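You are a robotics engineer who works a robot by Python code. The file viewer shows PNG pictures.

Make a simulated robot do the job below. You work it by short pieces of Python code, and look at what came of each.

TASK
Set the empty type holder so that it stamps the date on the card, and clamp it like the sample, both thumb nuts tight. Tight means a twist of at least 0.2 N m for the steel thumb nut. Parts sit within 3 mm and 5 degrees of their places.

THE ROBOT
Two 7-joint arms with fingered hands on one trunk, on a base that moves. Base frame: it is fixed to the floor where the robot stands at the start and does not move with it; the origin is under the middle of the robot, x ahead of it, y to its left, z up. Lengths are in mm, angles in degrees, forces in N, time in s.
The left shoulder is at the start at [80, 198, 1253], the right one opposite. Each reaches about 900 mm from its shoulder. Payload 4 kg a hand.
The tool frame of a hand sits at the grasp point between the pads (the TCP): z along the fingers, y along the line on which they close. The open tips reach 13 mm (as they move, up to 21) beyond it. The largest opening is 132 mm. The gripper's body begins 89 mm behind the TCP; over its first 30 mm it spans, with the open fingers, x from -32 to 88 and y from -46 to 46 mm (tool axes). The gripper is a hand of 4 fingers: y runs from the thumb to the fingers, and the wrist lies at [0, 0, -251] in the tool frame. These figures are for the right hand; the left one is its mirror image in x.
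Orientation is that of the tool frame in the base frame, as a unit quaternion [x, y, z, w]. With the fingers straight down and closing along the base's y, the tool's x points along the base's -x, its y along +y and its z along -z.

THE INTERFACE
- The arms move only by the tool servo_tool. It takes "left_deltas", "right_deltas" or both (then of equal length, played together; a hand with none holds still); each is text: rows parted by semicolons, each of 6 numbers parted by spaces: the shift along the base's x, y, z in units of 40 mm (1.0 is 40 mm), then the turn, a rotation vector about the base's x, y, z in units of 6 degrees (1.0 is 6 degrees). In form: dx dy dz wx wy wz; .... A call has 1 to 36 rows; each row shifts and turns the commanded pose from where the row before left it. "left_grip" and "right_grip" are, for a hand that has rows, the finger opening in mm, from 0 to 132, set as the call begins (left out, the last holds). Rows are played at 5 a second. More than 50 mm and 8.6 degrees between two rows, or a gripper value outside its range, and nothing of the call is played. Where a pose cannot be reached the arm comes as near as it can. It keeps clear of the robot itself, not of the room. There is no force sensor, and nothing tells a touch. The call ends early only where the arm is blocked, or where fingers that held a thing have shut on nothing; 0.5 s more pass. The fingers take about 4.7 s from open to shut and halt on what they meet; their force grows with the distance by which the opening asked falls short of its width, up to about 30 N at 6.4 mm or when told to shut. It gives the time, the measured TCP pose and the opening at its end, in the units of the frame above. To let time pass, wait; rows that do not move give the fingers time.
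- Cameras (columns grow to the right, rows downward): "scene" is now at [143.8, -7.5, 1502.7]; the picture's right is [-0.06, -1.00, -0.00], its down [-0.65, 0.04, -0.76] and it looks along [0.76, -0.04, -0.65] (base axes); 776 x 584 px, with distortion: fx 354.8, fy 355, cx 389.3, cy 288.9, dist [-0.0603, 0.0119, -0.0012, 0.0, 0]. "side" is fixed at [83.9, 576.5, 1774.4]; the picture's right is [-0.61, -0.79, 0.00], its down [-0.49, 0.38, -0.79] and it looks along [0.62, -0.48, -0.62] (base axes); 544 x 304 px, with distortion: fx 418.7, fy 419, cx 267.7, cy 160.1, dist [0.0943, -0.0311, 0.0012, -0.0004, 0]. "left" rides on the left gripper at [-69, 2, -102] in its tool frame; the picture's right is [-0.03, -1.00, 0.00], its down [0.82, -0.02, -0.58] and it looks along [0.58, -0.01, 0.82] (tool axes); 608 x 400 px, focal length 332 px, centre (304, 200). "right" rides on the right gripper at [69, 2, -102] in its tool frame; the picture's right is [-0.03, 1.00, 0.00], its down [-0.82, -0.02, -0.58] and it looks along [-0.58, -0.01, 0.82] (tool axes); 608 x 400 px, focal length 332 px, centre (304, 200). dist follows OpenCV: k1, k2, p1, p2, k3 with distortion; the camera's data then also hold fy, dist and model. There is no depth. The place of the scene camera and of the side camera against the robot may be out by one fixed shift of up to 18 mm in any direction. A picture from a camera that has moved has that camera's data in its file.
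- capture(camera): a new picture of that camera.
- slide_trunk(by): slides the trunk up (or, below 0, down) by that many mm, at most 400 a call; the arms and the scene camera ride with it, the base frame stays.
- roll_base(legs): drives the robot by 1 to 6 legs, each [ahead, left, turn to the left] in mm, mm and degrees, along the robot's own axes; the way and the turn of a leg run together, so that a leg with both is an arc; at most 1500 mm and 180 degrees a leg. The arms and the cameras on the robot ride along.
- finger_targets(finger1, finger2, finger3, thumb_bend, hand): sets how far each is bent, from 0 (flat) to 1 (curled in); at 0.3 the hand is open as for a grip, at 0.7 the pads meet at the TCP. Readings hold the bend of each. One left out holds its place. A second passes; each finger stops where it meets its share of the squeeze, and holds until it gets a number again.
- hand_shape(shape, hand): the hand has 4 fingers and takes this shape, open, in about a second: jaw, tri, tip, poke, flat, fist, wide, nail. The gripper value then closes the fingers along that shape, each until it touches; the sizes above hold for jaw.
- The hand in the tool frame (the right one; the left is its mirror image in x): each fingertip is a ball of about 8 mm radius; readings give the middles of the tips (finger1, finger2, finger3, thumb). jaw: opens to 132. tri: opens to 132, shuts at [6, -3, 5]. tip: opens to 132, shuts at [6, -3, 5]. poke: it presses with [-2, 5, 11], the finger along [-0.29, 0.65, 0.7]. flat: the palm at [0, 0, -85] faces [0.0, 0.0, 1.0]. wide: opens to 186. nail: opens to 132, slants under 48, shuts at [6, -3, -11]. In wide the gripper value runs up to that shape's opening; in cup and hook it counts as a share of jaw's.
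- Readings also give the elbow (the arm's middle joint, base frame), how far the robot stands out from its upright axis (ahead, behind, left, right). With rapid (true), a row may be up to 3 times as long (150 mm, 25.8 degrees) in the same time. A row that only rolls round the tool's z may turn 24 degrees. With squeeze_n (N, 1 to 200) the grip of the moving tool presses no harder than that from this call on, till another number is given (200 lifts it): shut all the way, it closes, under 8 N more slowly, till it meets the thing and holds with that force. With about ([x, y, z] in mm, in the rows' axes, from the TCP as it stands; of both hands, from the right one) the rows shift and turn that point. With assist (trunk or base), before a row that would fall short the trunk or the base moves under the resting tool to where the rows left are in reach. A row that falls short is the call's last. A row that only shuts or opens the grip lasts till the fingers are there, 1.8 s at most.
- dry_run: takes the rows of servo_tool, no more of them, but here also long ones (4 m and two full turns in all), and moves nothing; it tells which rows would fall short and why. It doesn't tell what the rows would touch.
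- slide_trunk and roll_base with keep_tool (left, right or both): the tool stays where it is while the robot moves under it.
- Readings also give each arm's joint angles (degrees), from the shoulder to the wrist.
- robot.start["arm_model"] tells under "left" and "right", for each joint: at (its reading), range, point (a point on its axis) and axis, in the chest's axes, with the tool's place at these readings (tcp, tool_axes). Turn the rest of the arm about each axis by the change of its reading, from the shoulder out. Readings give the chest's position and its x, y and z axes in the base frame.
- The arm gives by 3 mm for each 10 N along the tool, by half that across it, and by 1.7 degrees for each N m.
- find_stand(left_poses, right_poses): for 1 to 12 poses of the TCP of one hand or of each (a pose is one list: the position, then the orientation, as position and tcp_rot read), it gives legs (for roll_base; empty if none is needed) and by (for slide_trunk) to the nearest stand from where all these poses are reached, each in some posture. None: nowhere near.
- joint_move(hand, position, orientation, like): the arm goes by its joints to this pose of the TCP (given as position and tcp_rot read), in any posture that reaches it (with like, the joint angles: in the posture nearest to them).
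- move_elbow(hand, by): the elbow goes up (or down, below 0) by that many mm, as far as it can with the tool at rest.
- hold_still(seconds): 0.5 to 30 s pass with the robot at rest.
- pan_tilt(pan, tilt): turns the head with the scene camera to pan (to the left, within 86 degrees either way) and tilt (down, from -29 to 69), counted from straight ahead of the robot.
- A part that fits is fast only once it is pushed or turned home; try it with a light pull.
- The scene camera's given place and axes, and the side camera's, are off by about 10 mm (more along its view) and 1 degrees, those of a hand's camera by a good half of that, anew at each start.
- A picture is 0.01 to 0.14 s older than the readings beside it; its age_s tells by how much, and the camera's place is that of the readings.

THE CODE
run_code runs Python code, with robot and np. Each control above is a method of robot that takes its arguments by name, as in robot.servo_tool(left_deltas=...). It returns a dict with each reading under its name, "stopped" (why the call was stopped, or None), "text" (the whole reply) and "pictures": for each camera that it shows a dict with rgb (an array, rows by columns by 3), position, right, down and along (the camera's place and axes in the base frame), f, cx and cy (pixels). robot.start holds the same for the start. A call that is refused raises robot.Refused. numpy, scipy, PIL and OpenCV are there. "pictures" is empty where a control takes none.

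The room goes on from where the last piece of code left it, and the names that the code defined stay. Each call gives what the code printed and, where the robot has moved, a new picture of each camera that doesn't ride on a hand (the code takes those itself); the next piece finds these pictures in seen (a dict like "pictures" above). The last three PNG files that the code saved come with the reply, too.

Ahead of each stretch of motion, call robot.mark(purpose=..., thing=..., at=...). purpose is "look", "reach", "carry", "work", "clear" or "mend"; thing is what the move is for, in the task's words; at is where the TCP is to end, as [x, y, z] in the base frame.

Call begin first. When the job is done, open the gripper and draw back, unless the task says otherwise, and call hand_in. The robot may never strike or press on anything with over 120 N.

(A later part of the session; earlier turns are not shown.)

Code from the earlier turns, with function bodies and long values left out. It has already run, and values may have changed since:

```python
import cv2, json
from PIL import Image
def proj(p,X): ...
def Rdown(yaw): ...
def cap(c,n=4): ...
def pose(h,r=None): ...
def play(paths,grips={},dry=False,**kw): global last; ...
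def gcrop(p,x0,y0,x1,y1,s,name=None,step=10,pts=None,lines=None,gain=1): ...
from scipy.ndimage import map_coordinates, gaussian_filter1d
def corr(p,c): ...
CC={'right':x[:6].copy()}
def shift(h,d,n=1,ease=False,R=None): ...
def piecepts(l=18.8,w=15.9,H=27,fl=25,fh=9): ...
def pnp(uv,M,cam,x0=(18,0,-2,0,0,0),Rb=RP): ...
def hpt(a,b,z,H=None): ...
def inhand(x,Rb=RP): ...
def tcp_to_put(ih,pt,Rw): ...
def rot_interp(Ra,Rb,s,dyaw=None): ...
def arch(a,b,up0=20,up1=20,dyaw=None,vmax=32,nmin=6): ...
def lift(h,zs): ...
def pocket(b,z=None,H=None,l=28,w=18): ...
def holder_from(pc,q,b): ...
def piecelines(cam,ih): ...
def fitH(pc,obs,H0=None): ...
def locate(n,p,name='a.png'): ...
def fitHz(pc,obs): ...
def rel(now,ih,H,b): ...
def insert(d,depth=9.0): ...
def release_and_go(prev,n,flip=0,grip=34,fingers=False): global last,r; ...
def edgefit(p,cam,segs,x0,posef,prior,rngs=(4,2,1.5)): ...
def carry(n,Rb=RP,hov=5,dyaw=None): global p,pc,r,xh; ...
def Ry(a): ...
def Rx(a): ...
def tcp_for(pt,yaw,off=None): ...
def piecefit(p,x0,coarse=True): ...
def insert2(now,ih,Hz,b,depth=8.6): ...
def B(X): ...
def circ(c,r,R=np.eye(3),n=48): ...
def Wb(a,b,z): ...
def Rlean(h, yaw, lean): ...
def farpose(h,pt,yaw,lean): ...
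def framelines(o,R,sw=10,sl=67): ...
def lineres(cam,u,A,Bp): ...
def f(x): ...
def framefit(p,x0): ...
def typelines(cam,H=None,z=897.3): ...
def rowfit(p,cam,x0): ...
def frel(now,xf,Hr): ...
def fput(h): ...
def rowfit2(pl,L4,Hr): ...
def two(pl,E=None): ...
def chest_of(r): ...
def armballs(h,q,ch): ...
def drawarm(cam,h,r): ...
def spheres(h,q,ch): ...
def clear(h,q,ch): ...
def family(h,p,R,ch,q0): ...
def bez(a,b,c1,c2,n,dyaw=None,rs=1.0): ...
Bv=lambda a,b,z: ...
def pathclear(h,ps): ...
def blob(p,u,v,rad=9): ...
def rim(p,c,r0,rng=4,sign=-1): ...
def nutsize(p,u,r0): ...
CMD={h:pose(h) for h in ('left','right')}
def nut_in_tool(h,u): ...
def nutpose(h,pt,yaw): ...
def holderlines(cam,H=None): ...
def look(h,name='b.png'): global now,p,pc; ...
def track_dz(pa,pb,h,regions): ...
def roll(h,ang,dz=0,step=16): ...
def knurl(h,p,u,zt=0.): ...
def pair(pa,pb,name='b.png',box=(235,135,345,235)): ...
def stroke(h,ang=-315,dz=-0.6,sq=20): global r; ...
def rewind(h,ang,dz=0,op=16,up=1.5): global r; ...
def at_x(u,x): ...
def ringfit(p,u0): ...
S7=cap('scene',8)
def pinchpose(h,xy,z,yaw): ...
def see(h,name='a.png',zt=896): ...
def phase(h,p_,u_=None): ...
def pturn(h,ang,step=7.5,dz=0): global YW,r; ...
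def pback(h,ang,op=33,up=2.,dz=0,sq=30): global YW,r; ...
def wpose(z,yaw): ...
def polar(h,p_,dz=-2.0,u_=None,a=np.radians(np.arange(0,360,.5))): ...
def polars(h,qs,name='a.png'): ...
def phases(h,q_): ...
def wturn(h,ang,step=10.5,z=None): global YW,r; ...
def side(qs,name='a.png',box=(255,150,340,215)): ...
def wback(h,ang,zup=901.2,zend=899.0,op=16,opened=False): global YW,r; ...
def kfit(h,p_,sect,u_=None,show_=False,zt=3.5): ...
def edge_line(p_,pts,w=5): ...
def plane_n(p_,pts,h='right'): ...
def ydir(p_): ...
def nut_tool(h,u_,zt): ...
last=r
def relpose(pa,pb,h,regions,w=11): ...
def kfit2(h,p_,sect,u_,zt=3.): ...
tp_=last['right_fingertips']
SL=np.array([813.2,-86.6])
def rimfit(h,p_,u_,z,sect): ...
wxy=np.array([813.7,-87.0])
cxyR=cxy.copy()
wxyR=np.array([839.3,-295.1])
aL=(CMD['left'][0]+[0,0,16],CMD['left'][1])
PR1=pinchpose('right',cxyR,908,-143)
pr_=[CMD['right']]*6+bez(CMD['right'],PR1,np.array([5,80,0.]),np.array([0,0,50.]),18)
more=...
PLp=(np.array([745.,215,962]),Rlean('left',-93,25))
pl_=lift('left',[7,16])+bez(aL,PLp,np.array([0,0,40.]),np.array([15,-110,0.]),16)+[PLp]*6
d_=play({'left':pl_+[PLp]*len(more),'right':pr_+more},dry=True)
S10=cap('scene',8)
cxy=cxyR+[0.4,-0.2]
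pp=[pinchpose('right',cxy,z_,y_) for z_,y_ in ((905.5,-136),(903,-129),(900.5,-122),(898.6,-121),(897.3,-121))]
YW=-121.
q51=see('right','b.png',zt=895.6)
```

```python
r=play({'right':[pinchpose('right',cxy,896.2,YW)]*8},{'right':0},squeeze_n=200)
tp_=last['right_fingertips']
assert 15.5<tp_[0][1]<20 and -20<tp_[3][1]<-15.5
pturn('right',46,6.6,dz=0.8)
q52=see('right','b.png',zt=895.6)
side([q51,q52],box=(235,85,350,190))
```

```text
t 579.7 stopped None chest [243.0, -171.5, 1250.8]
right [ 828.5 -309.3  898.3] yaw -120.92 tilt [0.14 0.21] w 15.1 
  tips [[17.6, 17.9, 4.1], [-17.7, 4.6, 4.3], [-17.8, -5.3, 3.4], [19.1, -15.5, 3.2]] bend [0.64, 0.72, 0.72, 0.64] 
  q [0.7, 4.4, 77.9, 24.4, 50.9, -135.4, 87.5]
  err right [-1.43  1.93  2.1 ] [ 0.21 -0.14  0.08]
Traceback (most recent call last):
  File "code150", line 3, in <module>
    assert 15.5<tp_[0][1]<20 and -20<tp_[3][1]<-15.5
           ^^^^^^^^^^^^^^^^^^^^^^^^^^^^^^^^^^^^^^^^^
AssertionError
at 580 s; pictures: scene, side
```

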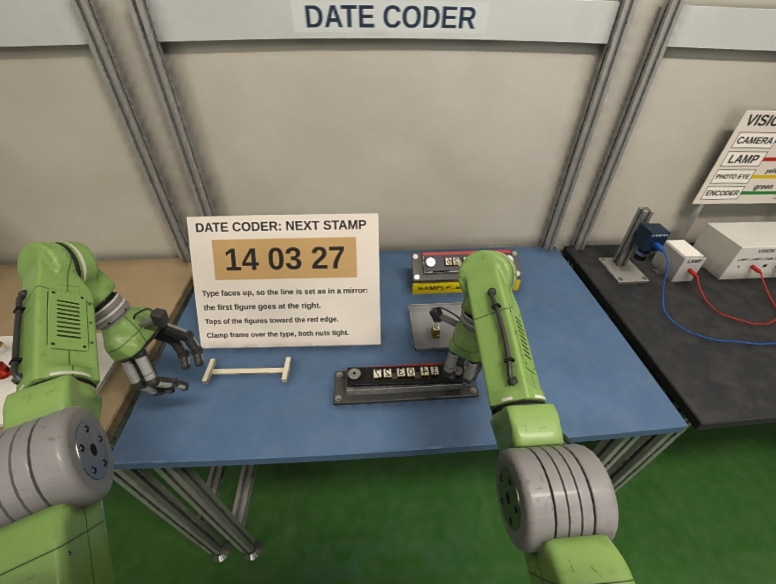

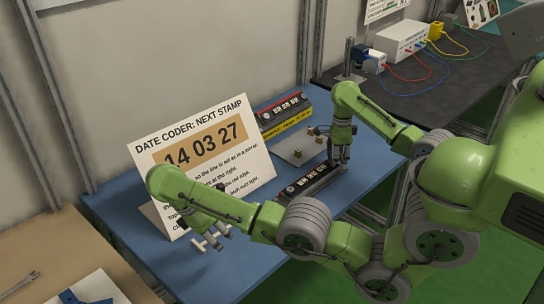

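```python
q51b=cap('right',2)
pturn('right',37.5,6.3,dz=0.4)
q52=see('right','b.png',zt=895.6)
side([q51b,q52],box=(235,85,350,190))
```

```text
t 581.4 stopped None chest [242.8, -172.5, 1247.6]
right [ 839.8 -313.   898.6] yaw -83.68 tilt [-0.09  0.24] w 15.1 
  tips [[17.6, 17.9, 4.1], [-17.7, 4.6, 4.3], [-17.8, -5.3, 3.4], [19.5, -16.7, 4.0]] bend [0.65, 0.72, 0.72, 0.64] 
  q [1.1, 9.2, 70.4, 29.1, 53.9, -139.6, 52.9]
  err right [-1.44  0.68  2.  ] [ 0.24  0.09 -0.18]
true tcp [ 840.5  -312.1   896.97] yaw -83.69 pinch-stud [ 0.07  0.7  -0.24] pred px [289.29 143.9 ]
balls z [np.float64(892.9), np.float64(892.6), np.float64(893.5), np.float64(893.1)]
ring [290.87 144.7    5.81  -4.83  -5.08   2.66   1.02] 13.9 -> [ 0.59 -1.07 -1.7 ]
at 581 s; pictures: scene, side, b.png, a.png
```

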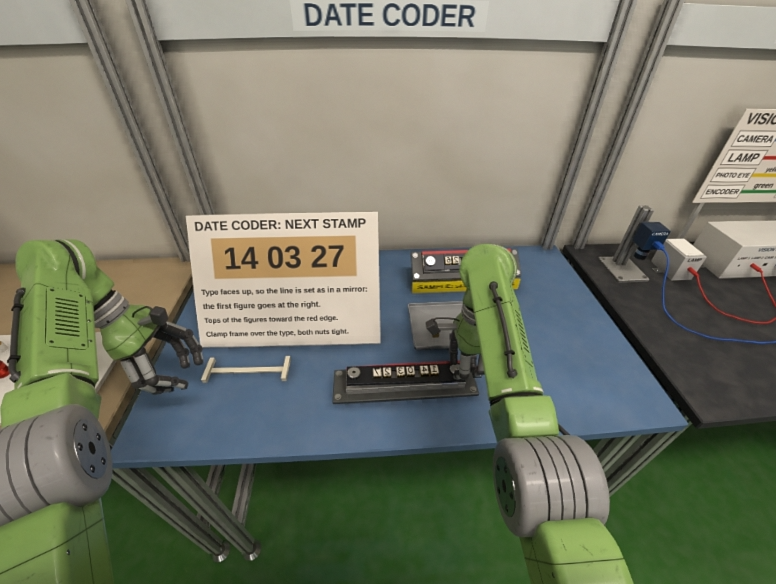

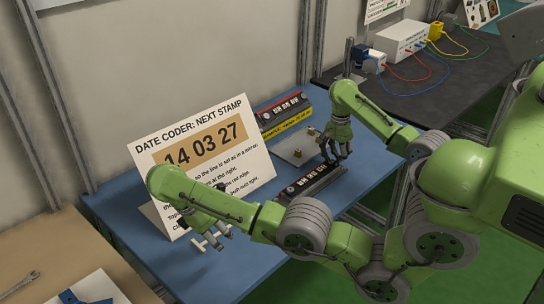

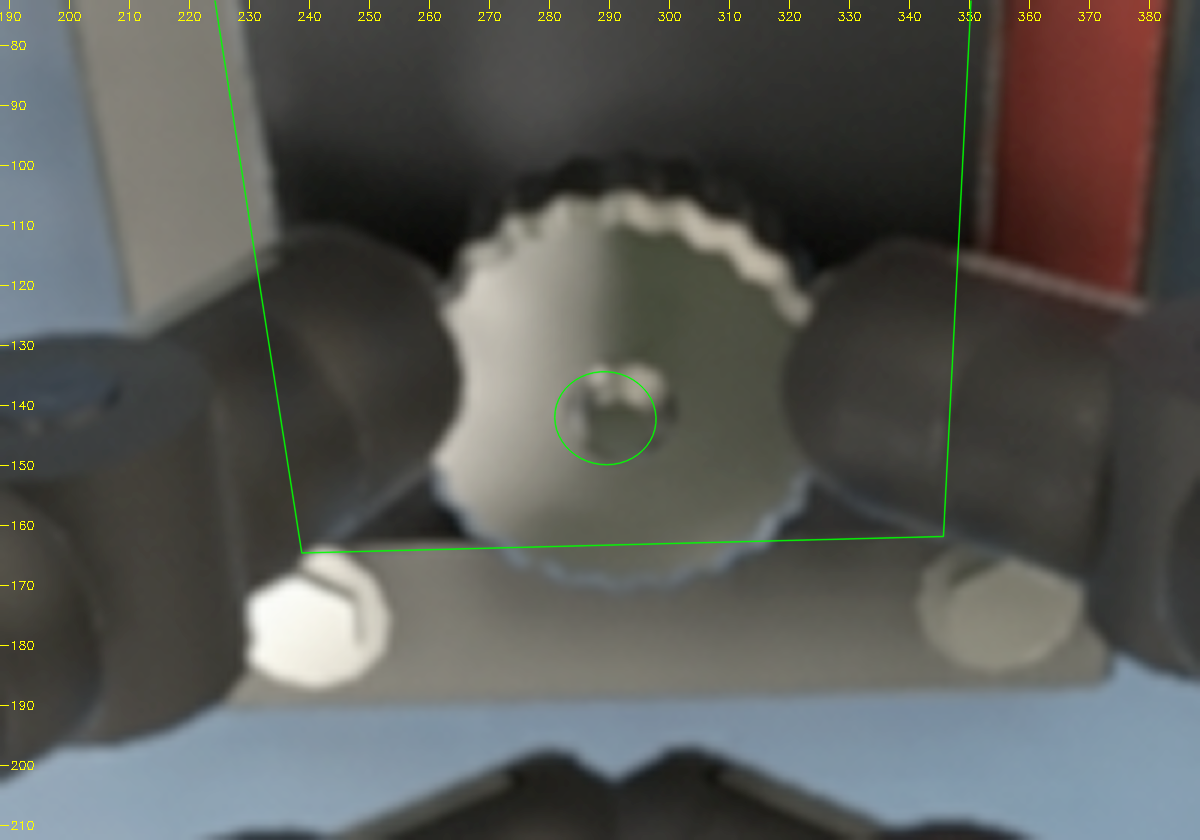

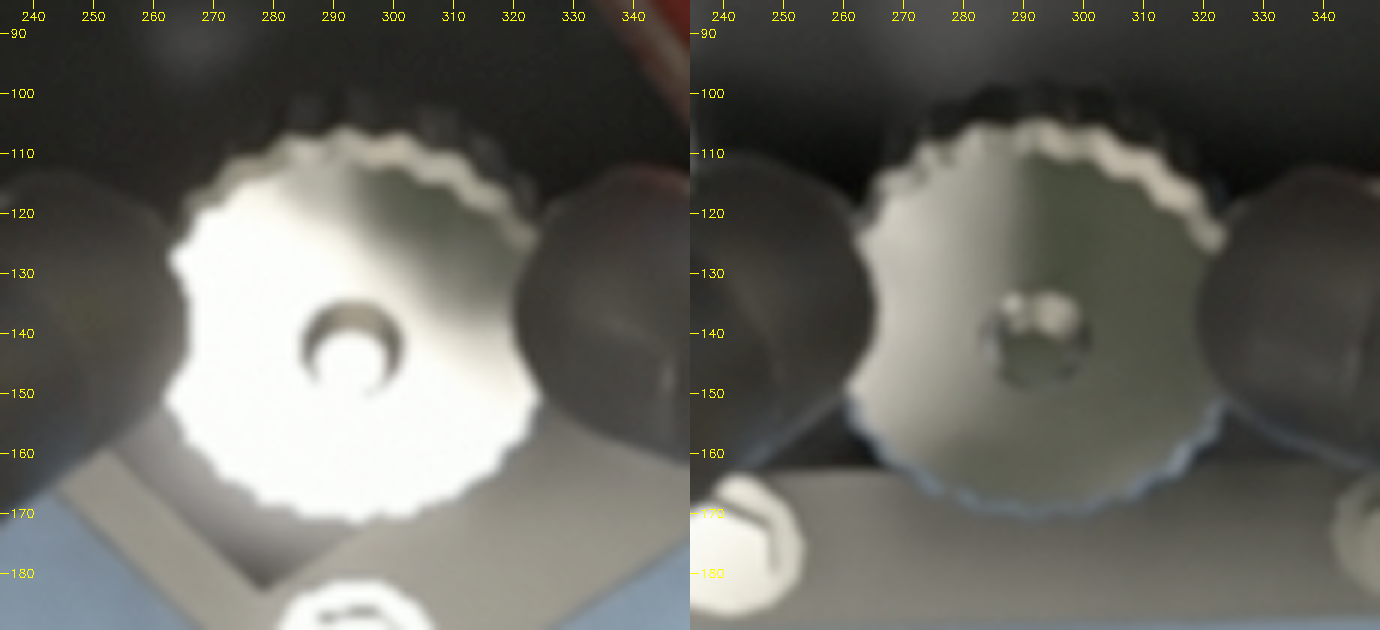

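```python
pturn('right',58,8.3,dz=0.8)
q53=cap('right',2)
def to_wedge(h,z=901.5,op=30):
    global r
    pA=CMD[h][0];pp=[CMD[h]]*2+[(np.r_[pA[:2]*(1-s_)+wxy*s_,pA[2]+(z-pA[2])*k_],CMD[h][1]) for s_,k_ in ((0,.1),(0,.3),(0,.7),(0,1),(.1,1),(.4,1),(.75,1),(1,1))]
    r=play({h:pp},{h:op})
wxy=cxy+[0.2,0.2]
to_wedge('right')
r=play({'right':[wpose(901.5,YW)]*2+[wpose(901.5,y_) for y_ in np.linspace(YW,-192,9)[1:]]+[wpose(898.0,-192)]},{'right':16});YW=-192.
q54=see('right','b.png',zt=895.9)
side([q52,q53],box=(235,85,350,190))
```

```text
t 583.3 stopped None chest [242.7, -172.3, 1247.6]
right [ 854.  -303.4  897.1] yaw -25.18 tilt [-0.34  0.07] w 15.1 
  tips [[17.6, 17.9, 4.1], [-17.7, 4.6, 4.3], [-17.8, -5.3, 3.4], [18.6, -16.6, 4.2]] bend [0.65, 0.72, 0.72, 0.63] 
  q [0.2, 15.6, 58.8, 36.5, 57.5, -144.5, -1.0]
  err right [-1.45  0.15 -0.3 ] [0.08 0.34 0.32]
t 586.5 stopped None chest [243.3, -172.7, 1247.7]
right [ 840.3 -295.   901.5] yaw -25.29 tilt [-0.2   0.16] w 30.8 
  tips [[17.3, 22.4, 6.1], [-18.2, 22.2, 6.0], [-18.1, -22.7, 5.2], [19.1, -22.8, 5.3]] bend [0.62, 0.61, 0.61, 0.6] 
  q [-1.0, 11.4, 62.6, 38.7, 60.3, -147.9, 3.0]
  err right [0.9 0.6 0. ] [0.16 0.2  0.21]
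t 589.7 stopped None chest [243.8, -172.7, 1246.6]
right [ 837.7 -294.3  899.8] yaw 168.07 tilt [ 0.09 -0.24] w 16.8 
  tips [[18.0, 16.0, 4.9], [-17.5, 16.5, 5.2], [-18.2, -15.0, 5.2], [18.5, -15.4, 5.1]] bend [0.65, 0.65, 0.66, 0.65] 
  q [-1.1, 9.0, 82.7, 10.7, 45.6, -128.1, 155.3]
  err right [-1.7  1.3  1.8] [-0.24 -0.09  0.07]
true tcp [ 838.25 -294.66  899.08] yaw 168.17 pinch-stud [17.41 -3.44  1.84] pred px [292.06 181.91]
balls z [np.float64(894.3), np.float64(893.9), np.float64(893.8), np.float64(894.0)]
ring [296.84 173.08   9.4   -3.49   1.17   1.9    4.15] 5.8 -> [ 2.63 -2.51 -1.4 ]
at 590 s; pictures: scene, side, b.png, a.png
```

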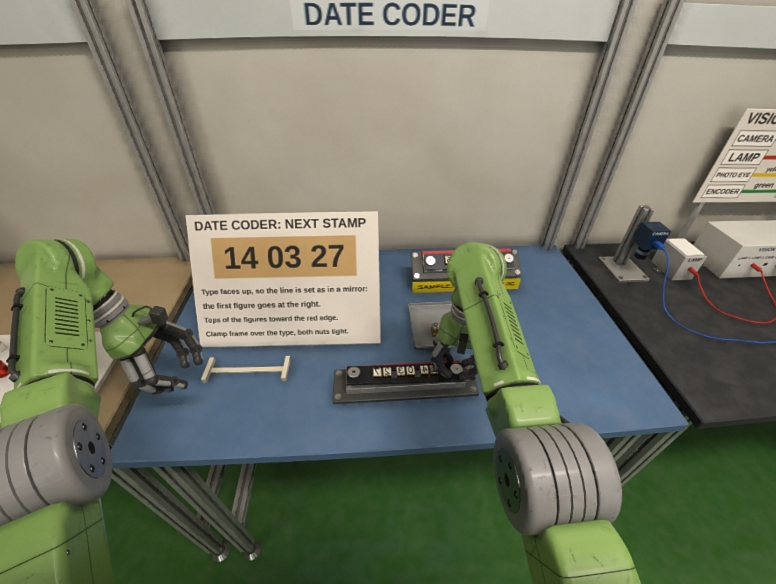

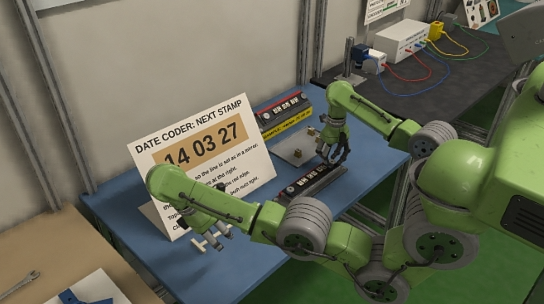

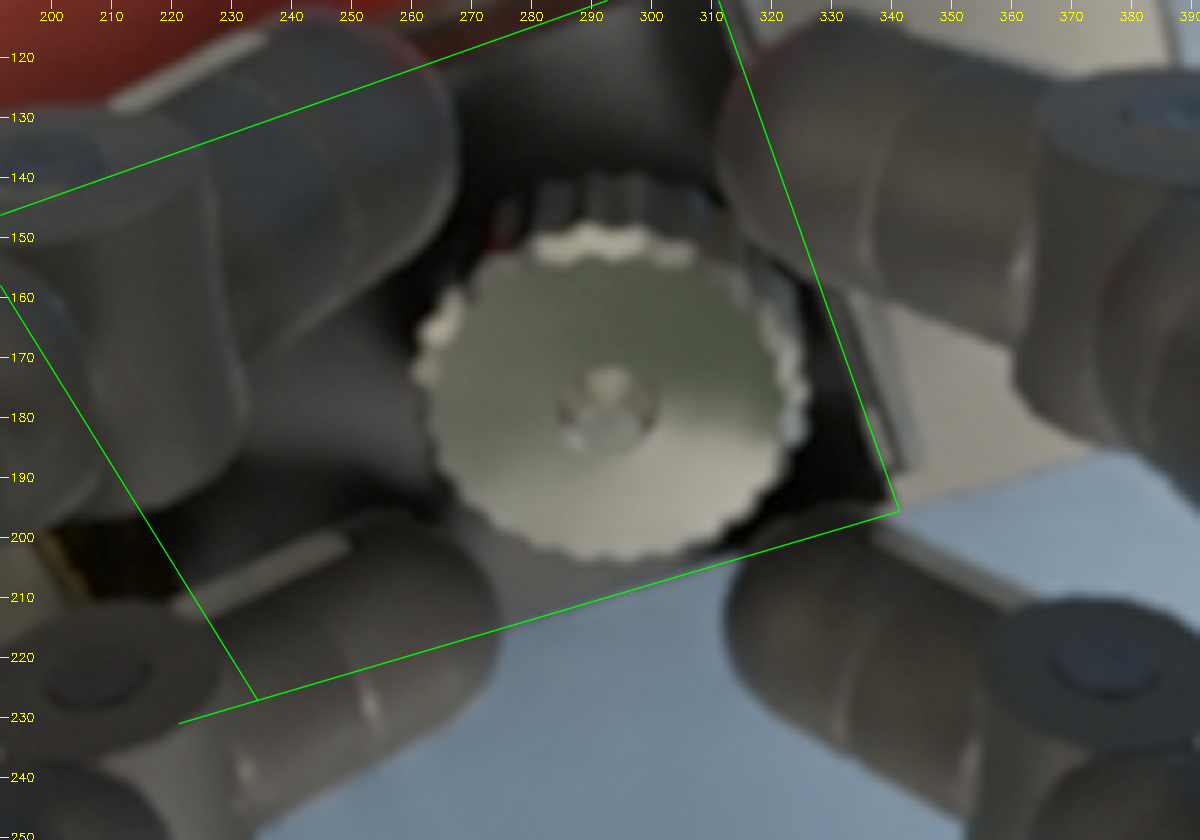

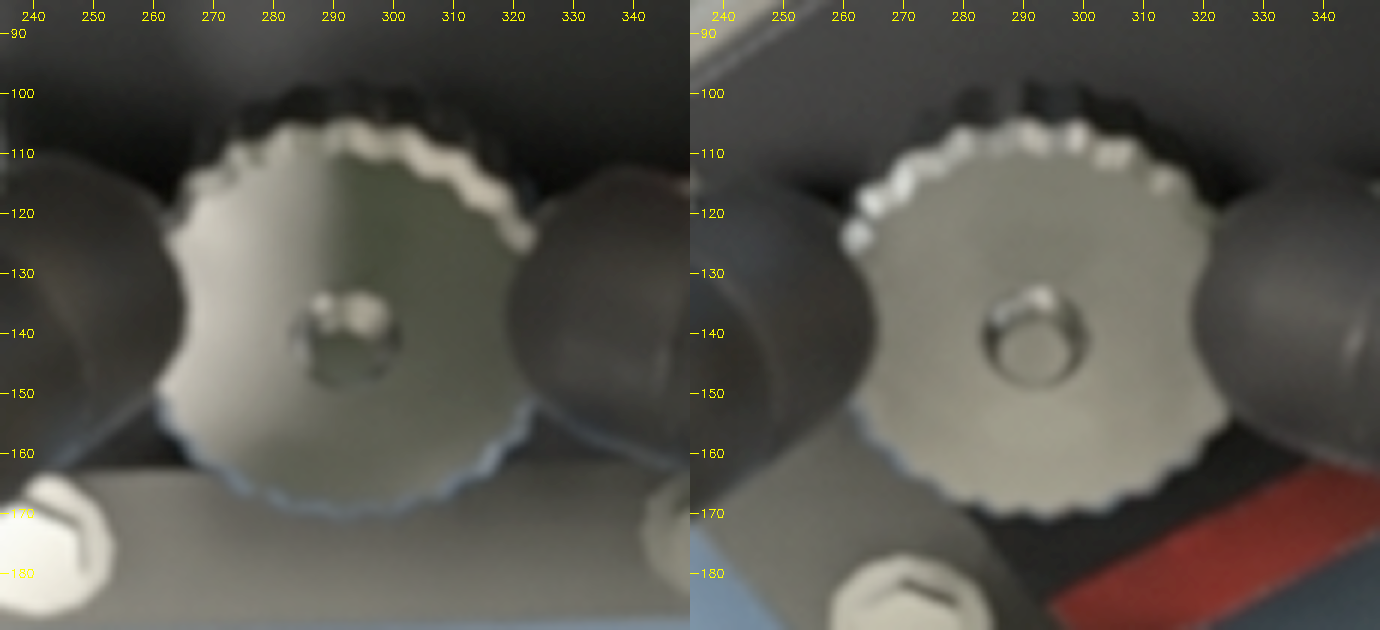

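```python
def redw(S_):
    im=S_['rgb'].astype(float);red=np.clip(im[:,:,0]-im[:,:,1]-4,0,None)
    return [round(float(red[352:378,u0:u0+10].sum(0).mean()),0) for u0 in (350,360,372)]+[round(float(np.mean([np.sort(red[352:372,u])[-1]*0+red[max(352,np.argmax(red[352:372,u])+349):np.argmax(red[352:372,u])+355,u].sum() for u in range(u0,u0+4)])),0) for u0 in (392,415)]
print('flat',redw(S7),'tilted',redw(S10),'now',redw(cap('scene',6)))
r=play({'right':[wpose(898.0,YW)]},{'right':0})
wturn('right',200,15.5,z=898.8)
q55=see('right','b.png',zt=896.3);S11=cap('scene',8);print(redw(S11))
gcrop(S11,325,350,490,405,8,'a.png',gain=1.4)
```

```text
flat [202.0, 198.0, 244.0, 175.0, 128.0] tilted [15.0, 10.0, 120.0, 72.0, 128.0] now [12.0, 3.0, 94.0, 78.0, 48.0]
t 591.0 stopped None chest [243.9, -173.0, 1246.4]
right [ 838.9 -295.   898. ] yaw 168.41 tilt [-0.15 -0.33] w 0.0 
  tips [[18.0, 5.4, 5.1], [-17.4, 2.7, 4.2], [-18.5, -3.6, 2.7], [18.1, -4.7, 3.8]] bend [0.71, 0.72, 0.72, 0.7] 
  q [-1.1, 9.0, 82.6, 10.7, 45.5, -128.1, 155.1]
  err right [-0.5  0.6  0. ] [-0.33  0.15  0.41]
t 594.1 stopped None chest [243.3, -172.9, 1246.5]
right [ 839.8 -294.4  900.9] yaw 8.26 tilt [-0.11 -0.01] w 0.0 
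  tips [[17.4, 8.6, 6.9], [-17.5, 5.8, 6.1], [-18.2, -1.6, 1.5], [18.5, 1.6, 1.2]] bend [0.7, 0.7, 0.73, 0.75] 
  q [-1.0, 12.1, 59.9, 41.7, 62.1, -150.2, -28.8]
  err right [0.4 1.2 2.1] [-0.01  0.11  0.26]
true tcp [ 838.78 -294.51  901.63] yaw 8.32 pinch-stud [-17.48  -2.2    4.4 ] pred px [290.78 178.22]
balls z [np.float64(894.8), np.float64(895.5), np.float64(900.1), np.float64(900.5)]
ring [291.72 176.92   5.42  -1.28   0.81   4.71   1.18] 10.4 -> [-0.04  0.34 -1.  ]
[70.0, 75.0, 153.0, 134.0, 89.0]
at 594 s; pictures: scene, side, b.png, a.png
```

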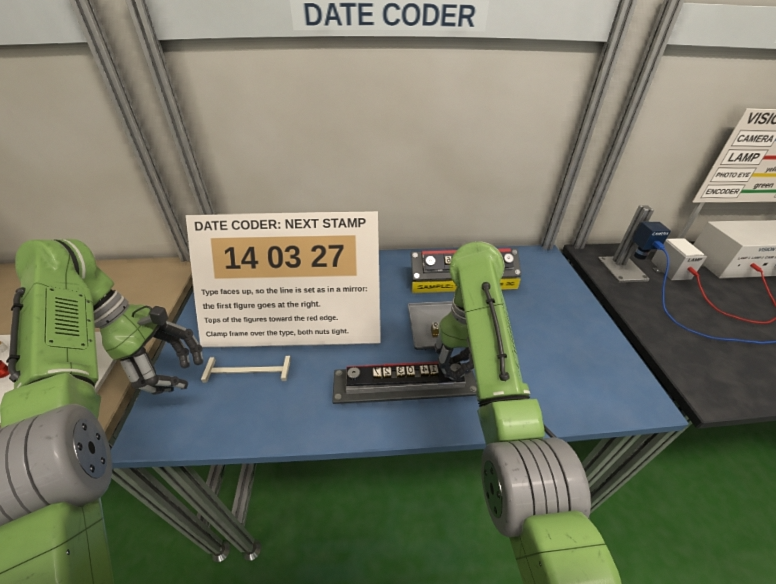

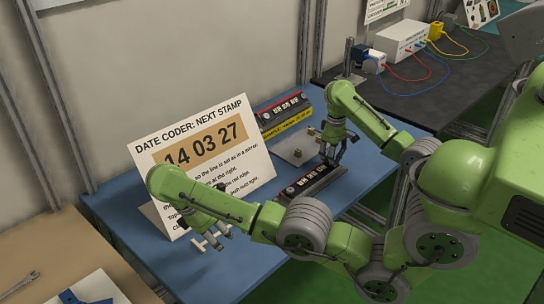

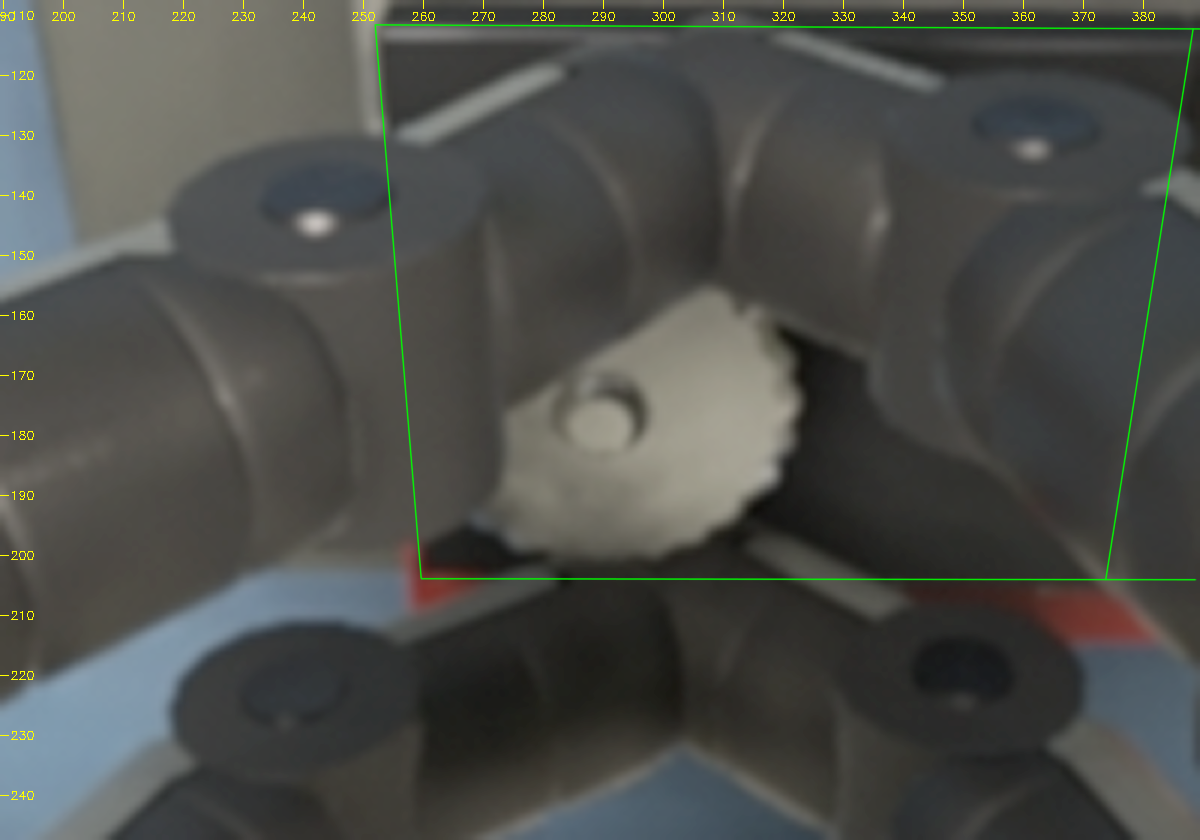

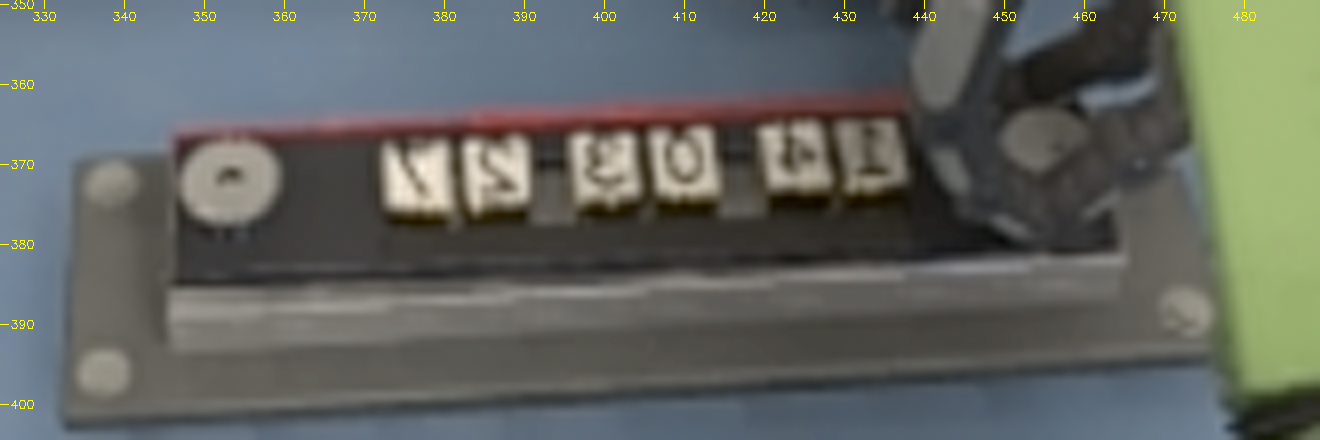

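```python
wturn('right',124,15.5,z=899.0)
q56=see('right','b.png',zt=896.6);S12=cap('scene',8);print(redw(S12))
Image.fromarray(np.vstack([gcrop(s_,325,350,490,405,8,None,gain=1.4) for s_ in (S7,S11,S12)])).save('a.png')
side([q55,q56],'c.png')
```

```text
t 596.0 stopped None chest [242.1, -172.5, 1252.0]
right [ 839.4 -294.6  901.3] yaw 132.35 tilt [ 0.16 -0.2 ] w 0.0 
  tips [[17.4, 8.6, 6.9], [-17.5, 5.8, 6.1], [-18.2, -1.6, 1.5], [18.5, 1.6, 1.2]] bend [0.69, 0.7, 0.73, 0.75] 
  q [-1.2, 16.7, 44.4, 57.2, 73.6, -163.5, -140.9]
  err right [0.  1.  2.3] [-0.2  -0.16  0.35]
true tcp [ 838.91 -293.56  903.53] yaw 132.28 pinch-stud [ 12.57 -11.97   6.38] pred px [294.92 175.08]
balls z [np.float64(896.8), np.float64(897.3), np.float64(901.9), np.float64(902.5)]
ring [275.63 218.39 -13.6    9.01 -38.5   10.22   1.8 ] 14.2 -> [-8.17 22.49 -0.7 ]
[138.0, 134.0, 195.0, 128.0, 148.0]
at 596 s; pictures: scene, side, b.png, a.png, c.png
```

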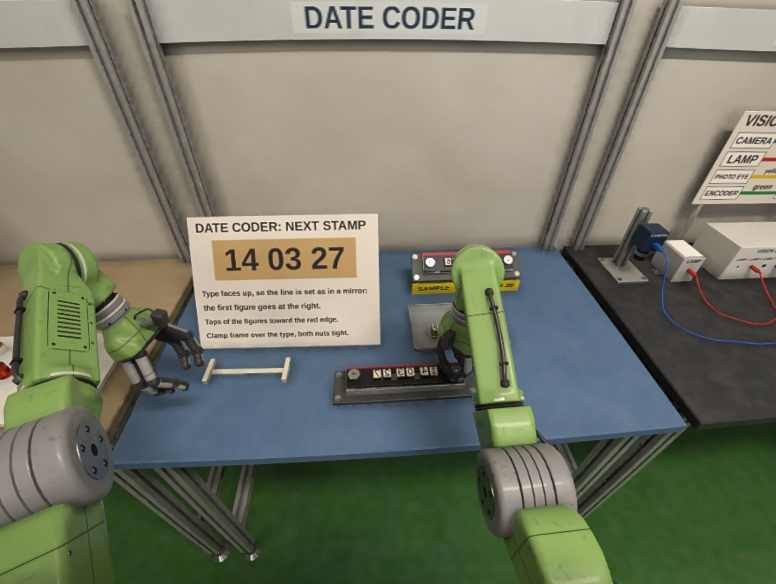

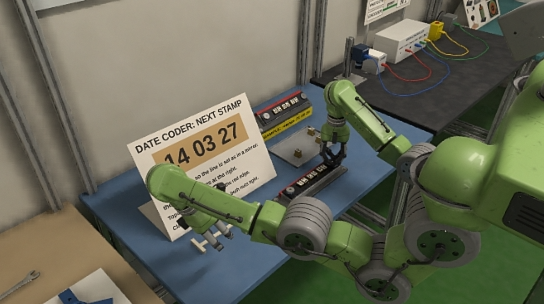

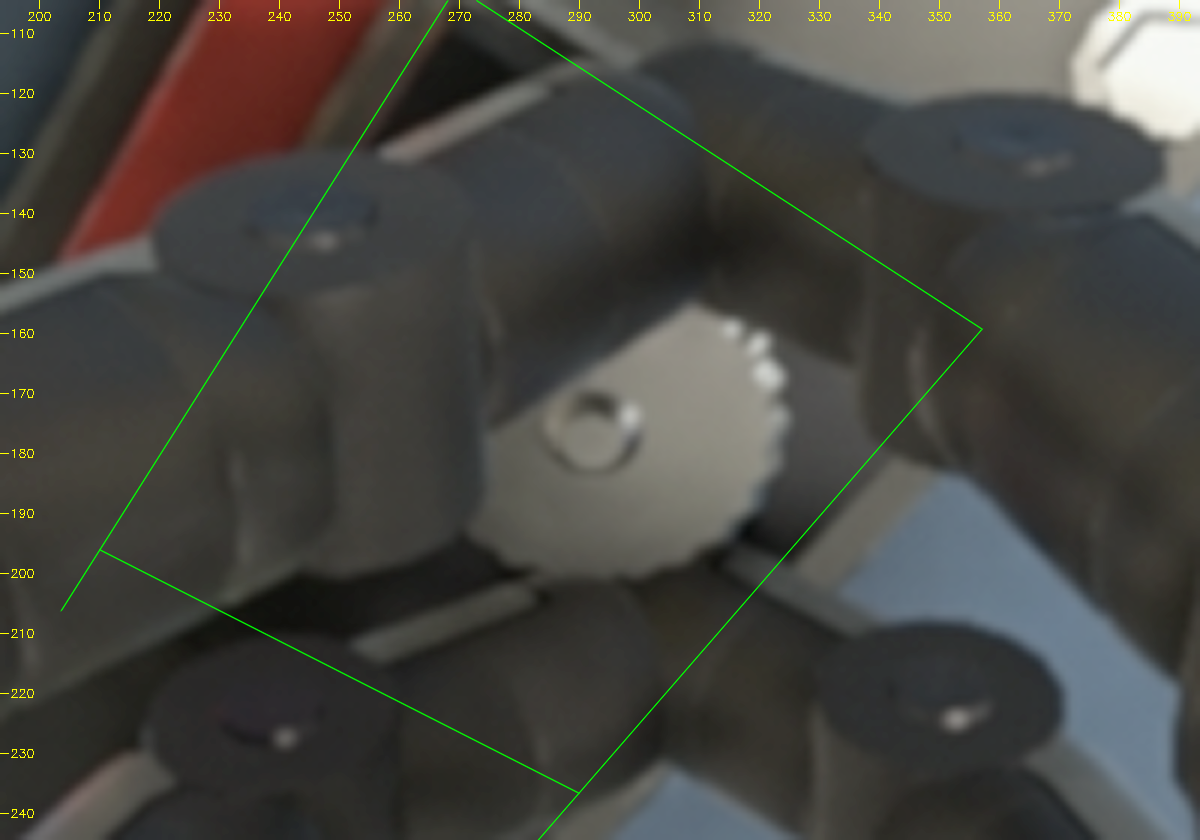

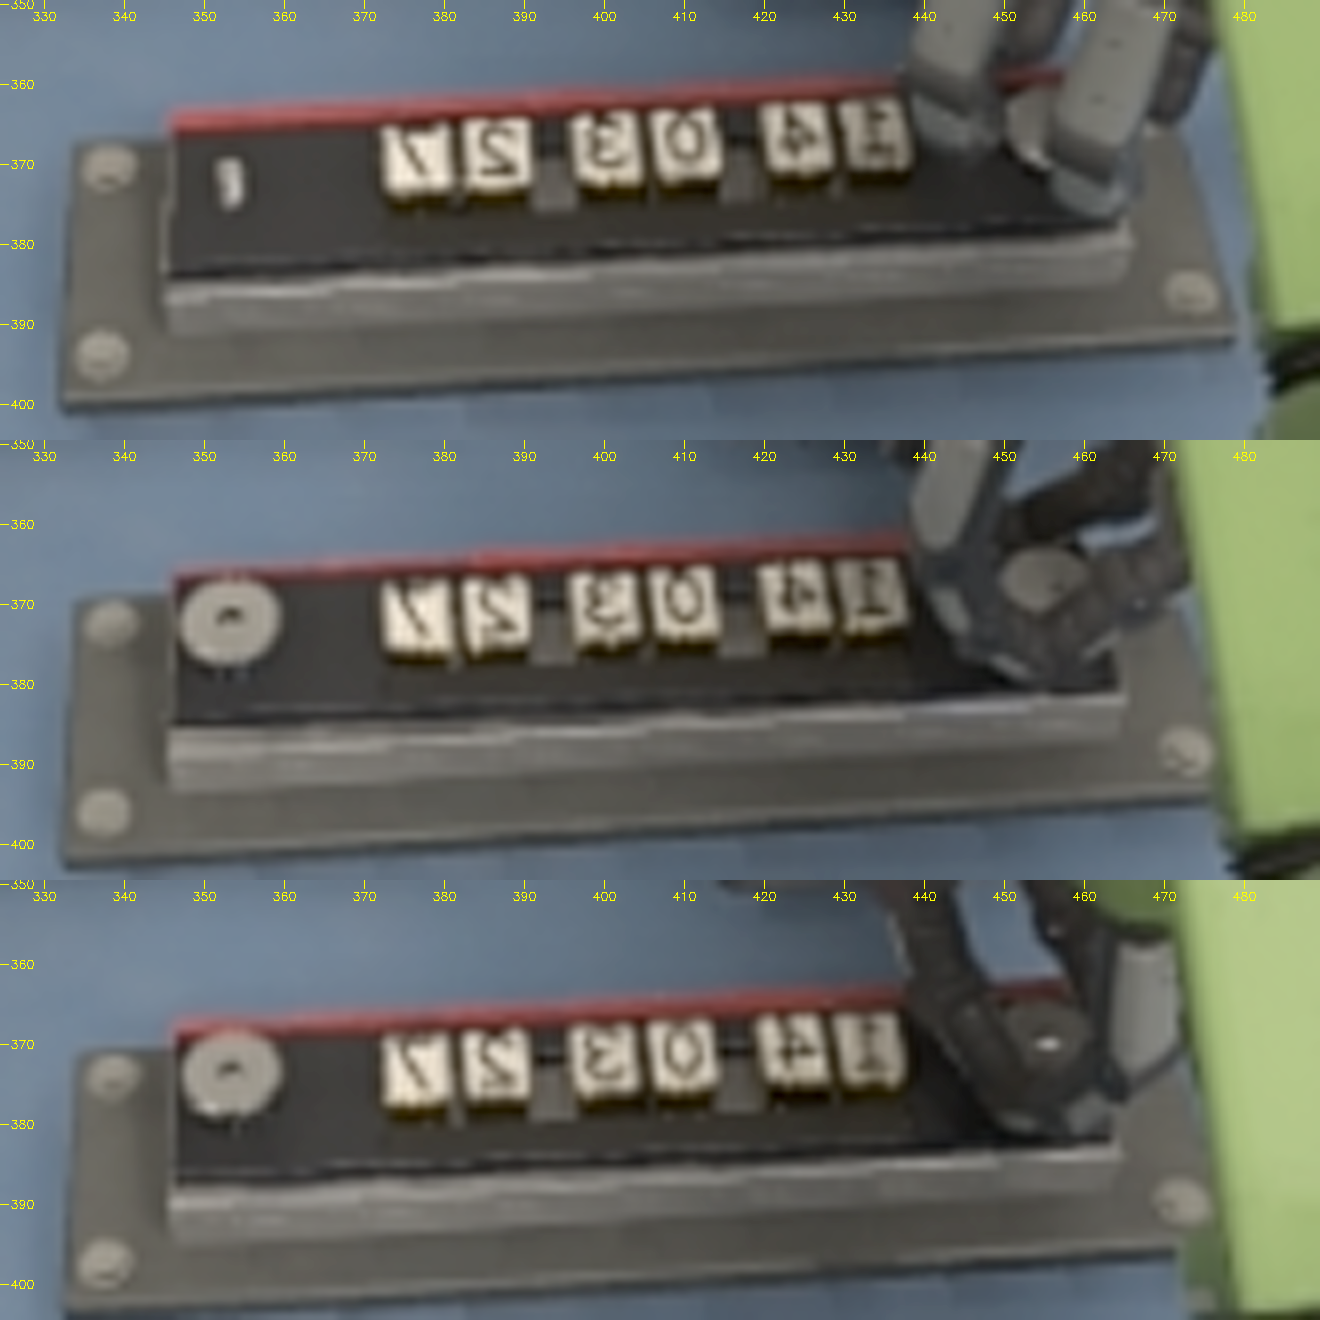

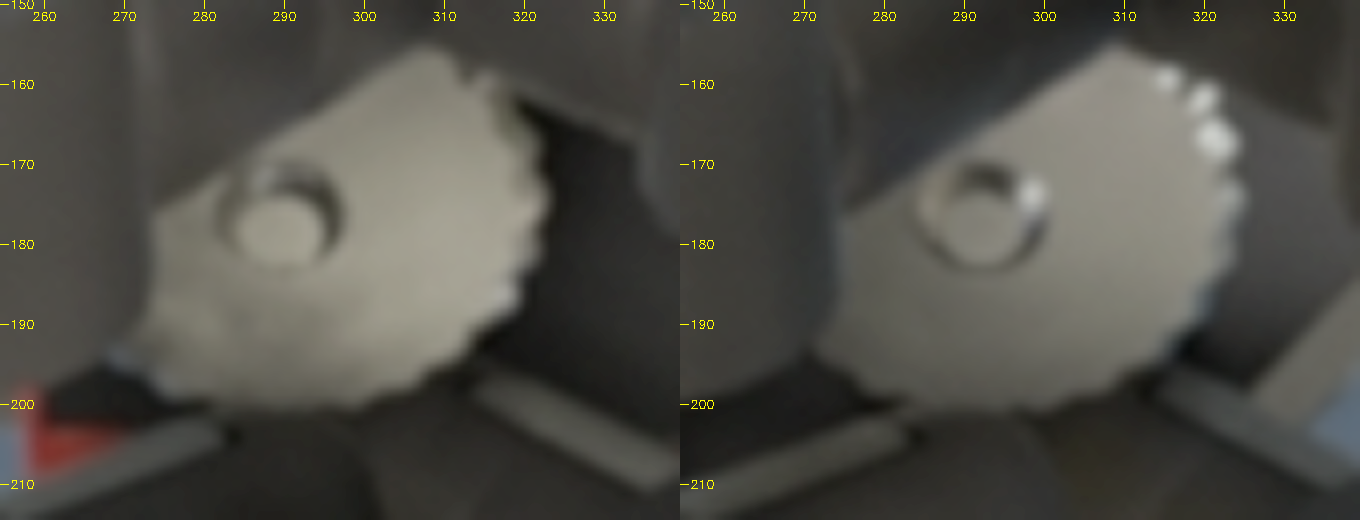

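```python
def prof(S_,b0,b1,z=886.5):
    c_=corr(S_,CC['scene']);aa=np.arange(-75,50,.25);im=(S_['rgb']/255.)**2.2
    U=np.array([proj(c_,np.array([hpt(a_,b_,z,None) for a_ in aa])) for b_ in np.linspace(b0,b1,12)])
    return aa,np.array([map_coordinates(im[:,:,k],U.reshape(-1,2).T[::-1],order=3).reshape(12,-1).mean(0) for k in range(3)])
import matplotlib
matplotlib.use('Agg');import matplotlib.pyplot as plt
def plotprof(SS,names):
    fig,ax=plt.subplots(2,1,figsize=(14,9))
    for S_,nm,col in zip(SS,names,'kbgrm'):
        for j,(b0,b1) in enumerate(((70,90),(-45,-15))):
            aa,P_=prof(S_,b0,b1)
            g=np.gradient(P_[2]);m=(aa>18)&(aa<42);w=np.clip(g[m],0,None)**3;e=(aa[m]*w).sum()/w.sum()
            ax[j].plot(aa-e,P_[0],col,label=nm);ax[j].plot(aa-e,P_[1],col+'--')
    for a_ in ax: a_.grid();a_.set_ylim(0,.4);a_.set_xticks(np.arange(-105,20,5))
    ax[0].legend();plt.tight_layout();plt.savefig('a.png');plt.close()
plotprof((S7,S10,S11,S12),('flat','tilt','295','420'))
```

```text
Traceback (most recent call last):
  File "code155", line 5, in <module>
    import matplotlib
ModuleNotFoundError: No module named 'matplotlib'
at 596 s; pictures: none, as the robot has not moved
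```

```python
def plotprof(SS,bands=((70,90),(-45,-15))):
    im=np.full((900,1400,3),255,np.uint8);cols=[(0,0,0),(0,0,255),(0,160,0),(255,0,0),(255,0,255)]
    X=lambda a:((a+105)*11.5).astype(int) if hasattr(a,'astype') else int((a+105)*11.5)
    for j in range(2):
        for a_ in range(-105,20,5):
            cv2.line(im,(X(a_),j*450),(X(a_),j*450+430),(220,220,220),1);cv2.putText(im,str(a_),(X(a_)-12,j*450+445),0,.4,(0,0,0),1)
    for S_,col in zip(SS,cols):
        for j,(b0,b1) in enumerate(bands):
            aa,P_=prof(S_,b0,b1)
            g=np.gradient(P_[2]);m=(aa>18)&(aa<42);w=np.clip(g[m],0,None)**3;e=(aa[m]*w).sum()/w.sum()
            for k,th in ((0,2),(1,1)):
                cv2.polylines(im,[np.stack([X(aa-e),(j*450+430-np.clip(P_[k],0,.42)*1000).astype(int)],1).astype(np.int32)],False,col,th,cv2.LINE_AA)
            d=P_[0]-P_[1];m2=(aa-e>-12)&(aa-e<4);print(col,j,'red integral %.3f peak %.3f'%(np.clip(d[m2],0,None).sum()*.25,d[m2].max()))
    Image.fromarray(im).save('a.png')
plotprof((S7,S10,S11,S12))
```

```text
(0, 0, 0) 0 red integral 1.329 peak 0.206
(0, 0, 0) 1 red integral 0.752 peak 0.091
(0, 0, 255) 0 red integral 0.092 peak 0.016
(0, 0, 255) 1 red integral 0.672 peak 0.088
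(0, 160, 0) 0 red integral 0.463 peak 0.081
(0, 160, 0) 1 red integral 0.516 peak 0.061
(255, 0, 0) 0 red integral 0.868 peak 0.140
(255, 0, 0) 1 red integral 0.753 peak 0.089
at 596 s; pictures: a.png
```

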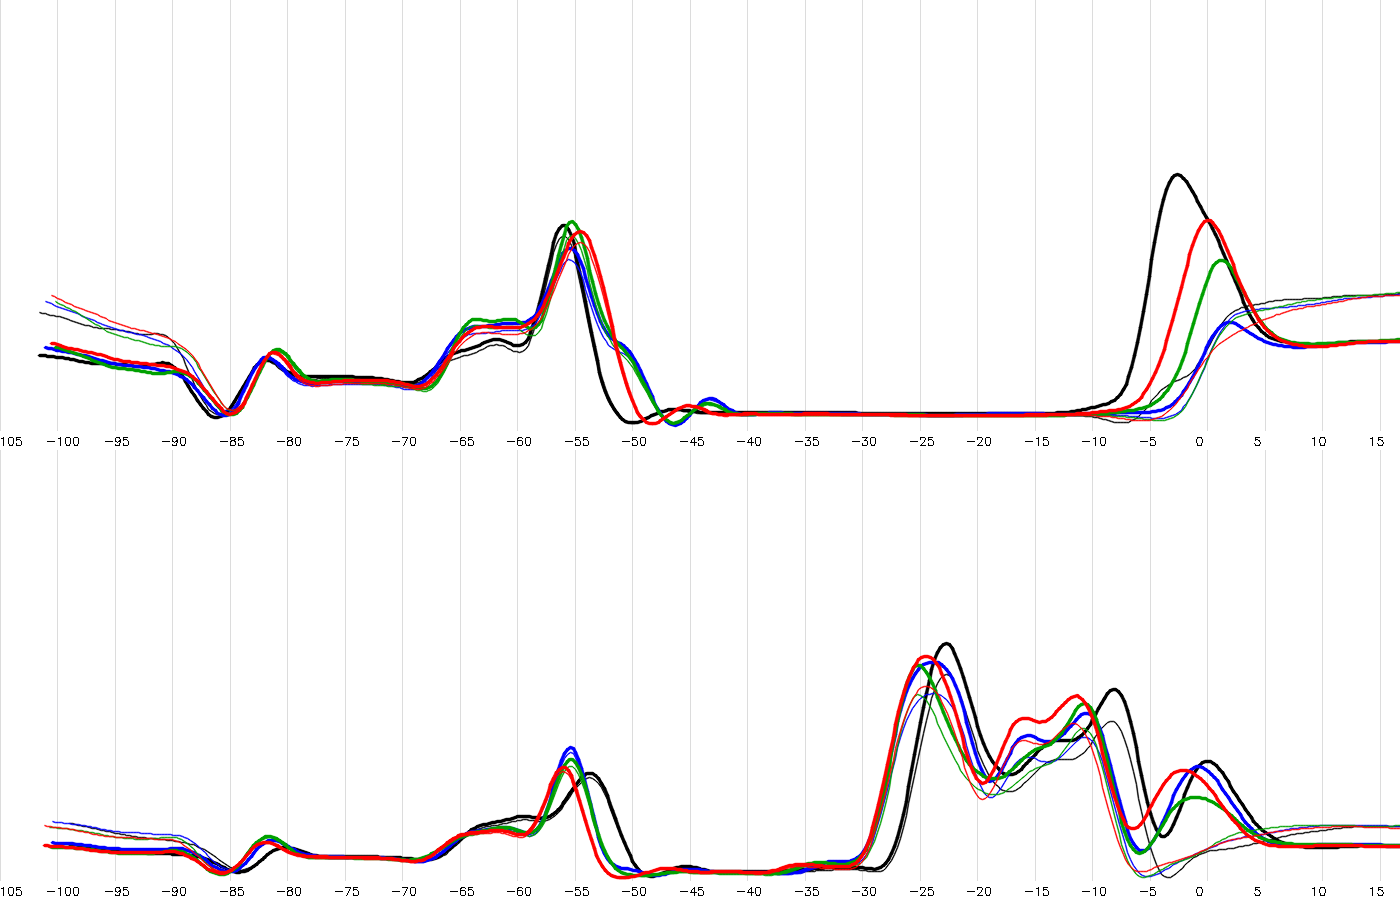

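```python
def wback(h,ang,zup=901.2,zend=899.0,op=16):
    global YW,r
    n=int(np.ceil(abs(ang)/22));z0=CMD[h][0][2]
    r=play({h:[wpose(z0,YW)]*2+[wpose((z0+zup)/2,YW),wpose(zup,YW)]+[wpose(zup,YW+ang*i/n) for i in range(1,n+1)]+[wpose(zend,YW+ang)]},{h:op});YW+=ang
    assert not r['stopped'] and np.linalg.norm(pose(h)[0]-CMD[h][0])<4.8
    assert max(abs(abs(t_[1])-16) for t_ in last[h+'_fingertips'])<3.5
    q_=cap(h,3)
    r=play({h:[CMD[h]]},{h:0});return q_
def redint(S_):
    aa,P_=prof(S_,70,90);g=np.gradient(P_[2]);m=(aa>18)&(aa<42);w=np.clip(g[m],0,None)**3;e=(aa[m]*w).sum()/w.sum()
    d=P_[0]-P_[1];m2=(aa-e>-12)&(aa-e<4);return round(np.clip(d[m2],0,None).sum()*.25,3)
q57=wback('right',-220,zup=902,zend=898.3)
S13=cap('scene',8);print('red',redint(S13))
wturn('right',105,15,z=898.7)
q58=cap('right',3);S14=cap('scene',8);print('red',redint(S14))
plotprof((S7,S12,S13,S14));side([q57,q58],'c.png')
```

```text
t 600.0 stopped None chest [244.0, -171.0, 1249.4]
right [ 839.9 -294.9  898.8] yaw -88.06 tilt [ 0.   -0.16] w 16.6 
  tips [[17.6, 16.0, 4.9], [-18.0, 15.7, 5.3], [-17.9, -14.9, 5.0], [19.1, -15.7, 5.3]] bend [0.65, 0.65, 0.66, 0.65] 
  q [-1.0, 8.9, 80.6, 14.0, 46.8, -129.8, 52.3]
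  err right [0.5 0.7 0.5] [-0.16 -0.   -0.06]
t 601.5 stopped None chest [244.2, -171.4, 1249.3]
right [ 839.8 -295.4  899.4] yaw -87.73 tilt [0. 0.] w 0.0 
  tips [[18.4, 5.0, 3.4], [-18.3, 4.3, 2.8], [-18.0, -4.6, 2.9], [19.2, -3.2, 4.3]] bend [0.71, 0.72, 0.72, 0.71] 
  q [-1.0, 8.9, 80.5, 14.0, 46.9, -129.7, 51.9]
  err right [0.4 0.2 1.1] [0.   0.   0.27]
red 1.049
t 603.4 stopped None chest [243.6, -171.2, 1249.4]
right [ 839.2 -294.3  901.2] yaw 17.02 tilt [-0.1  -0.13] w 0.0 
  tips [[17.6, 5.9, 4.5], [-17.8, 5.4, 5.3], [-18.2, -2.7, 2.7], [19.2, -3.2, 4.3]] bend [0.71, 0.71, 0.72, 0.7] 
  q [-1.2, 9.7, 68.4, 31.6, 54.9, -141.4, -44.3]
  err right [-0.2  1.3  2.5] [-0.13  0.1   0.02]
red 0.964
(0, 0, 0) 0 red integral 1.329 peak 0.206
(0, 0, 0) 1 red integral 0.752 peak 0.091
(0, 0, 255) 0 red integral 0.868 peak 0.140
(0, 0, 255) 1 red integral 0.753 peak 0.089
(0, 160, 0) 0 red integral 1.049 peak 0.156
(0, 160, 0) 1 red integral 0.685 peak 0.081
(255, 0, 0) 0 red integral 0.964 peak 0.145
(255, 0, 0) 1 red integral 0.664 peak 0.076
at 603 s; pictures: scene, side, a.png, c.png
```

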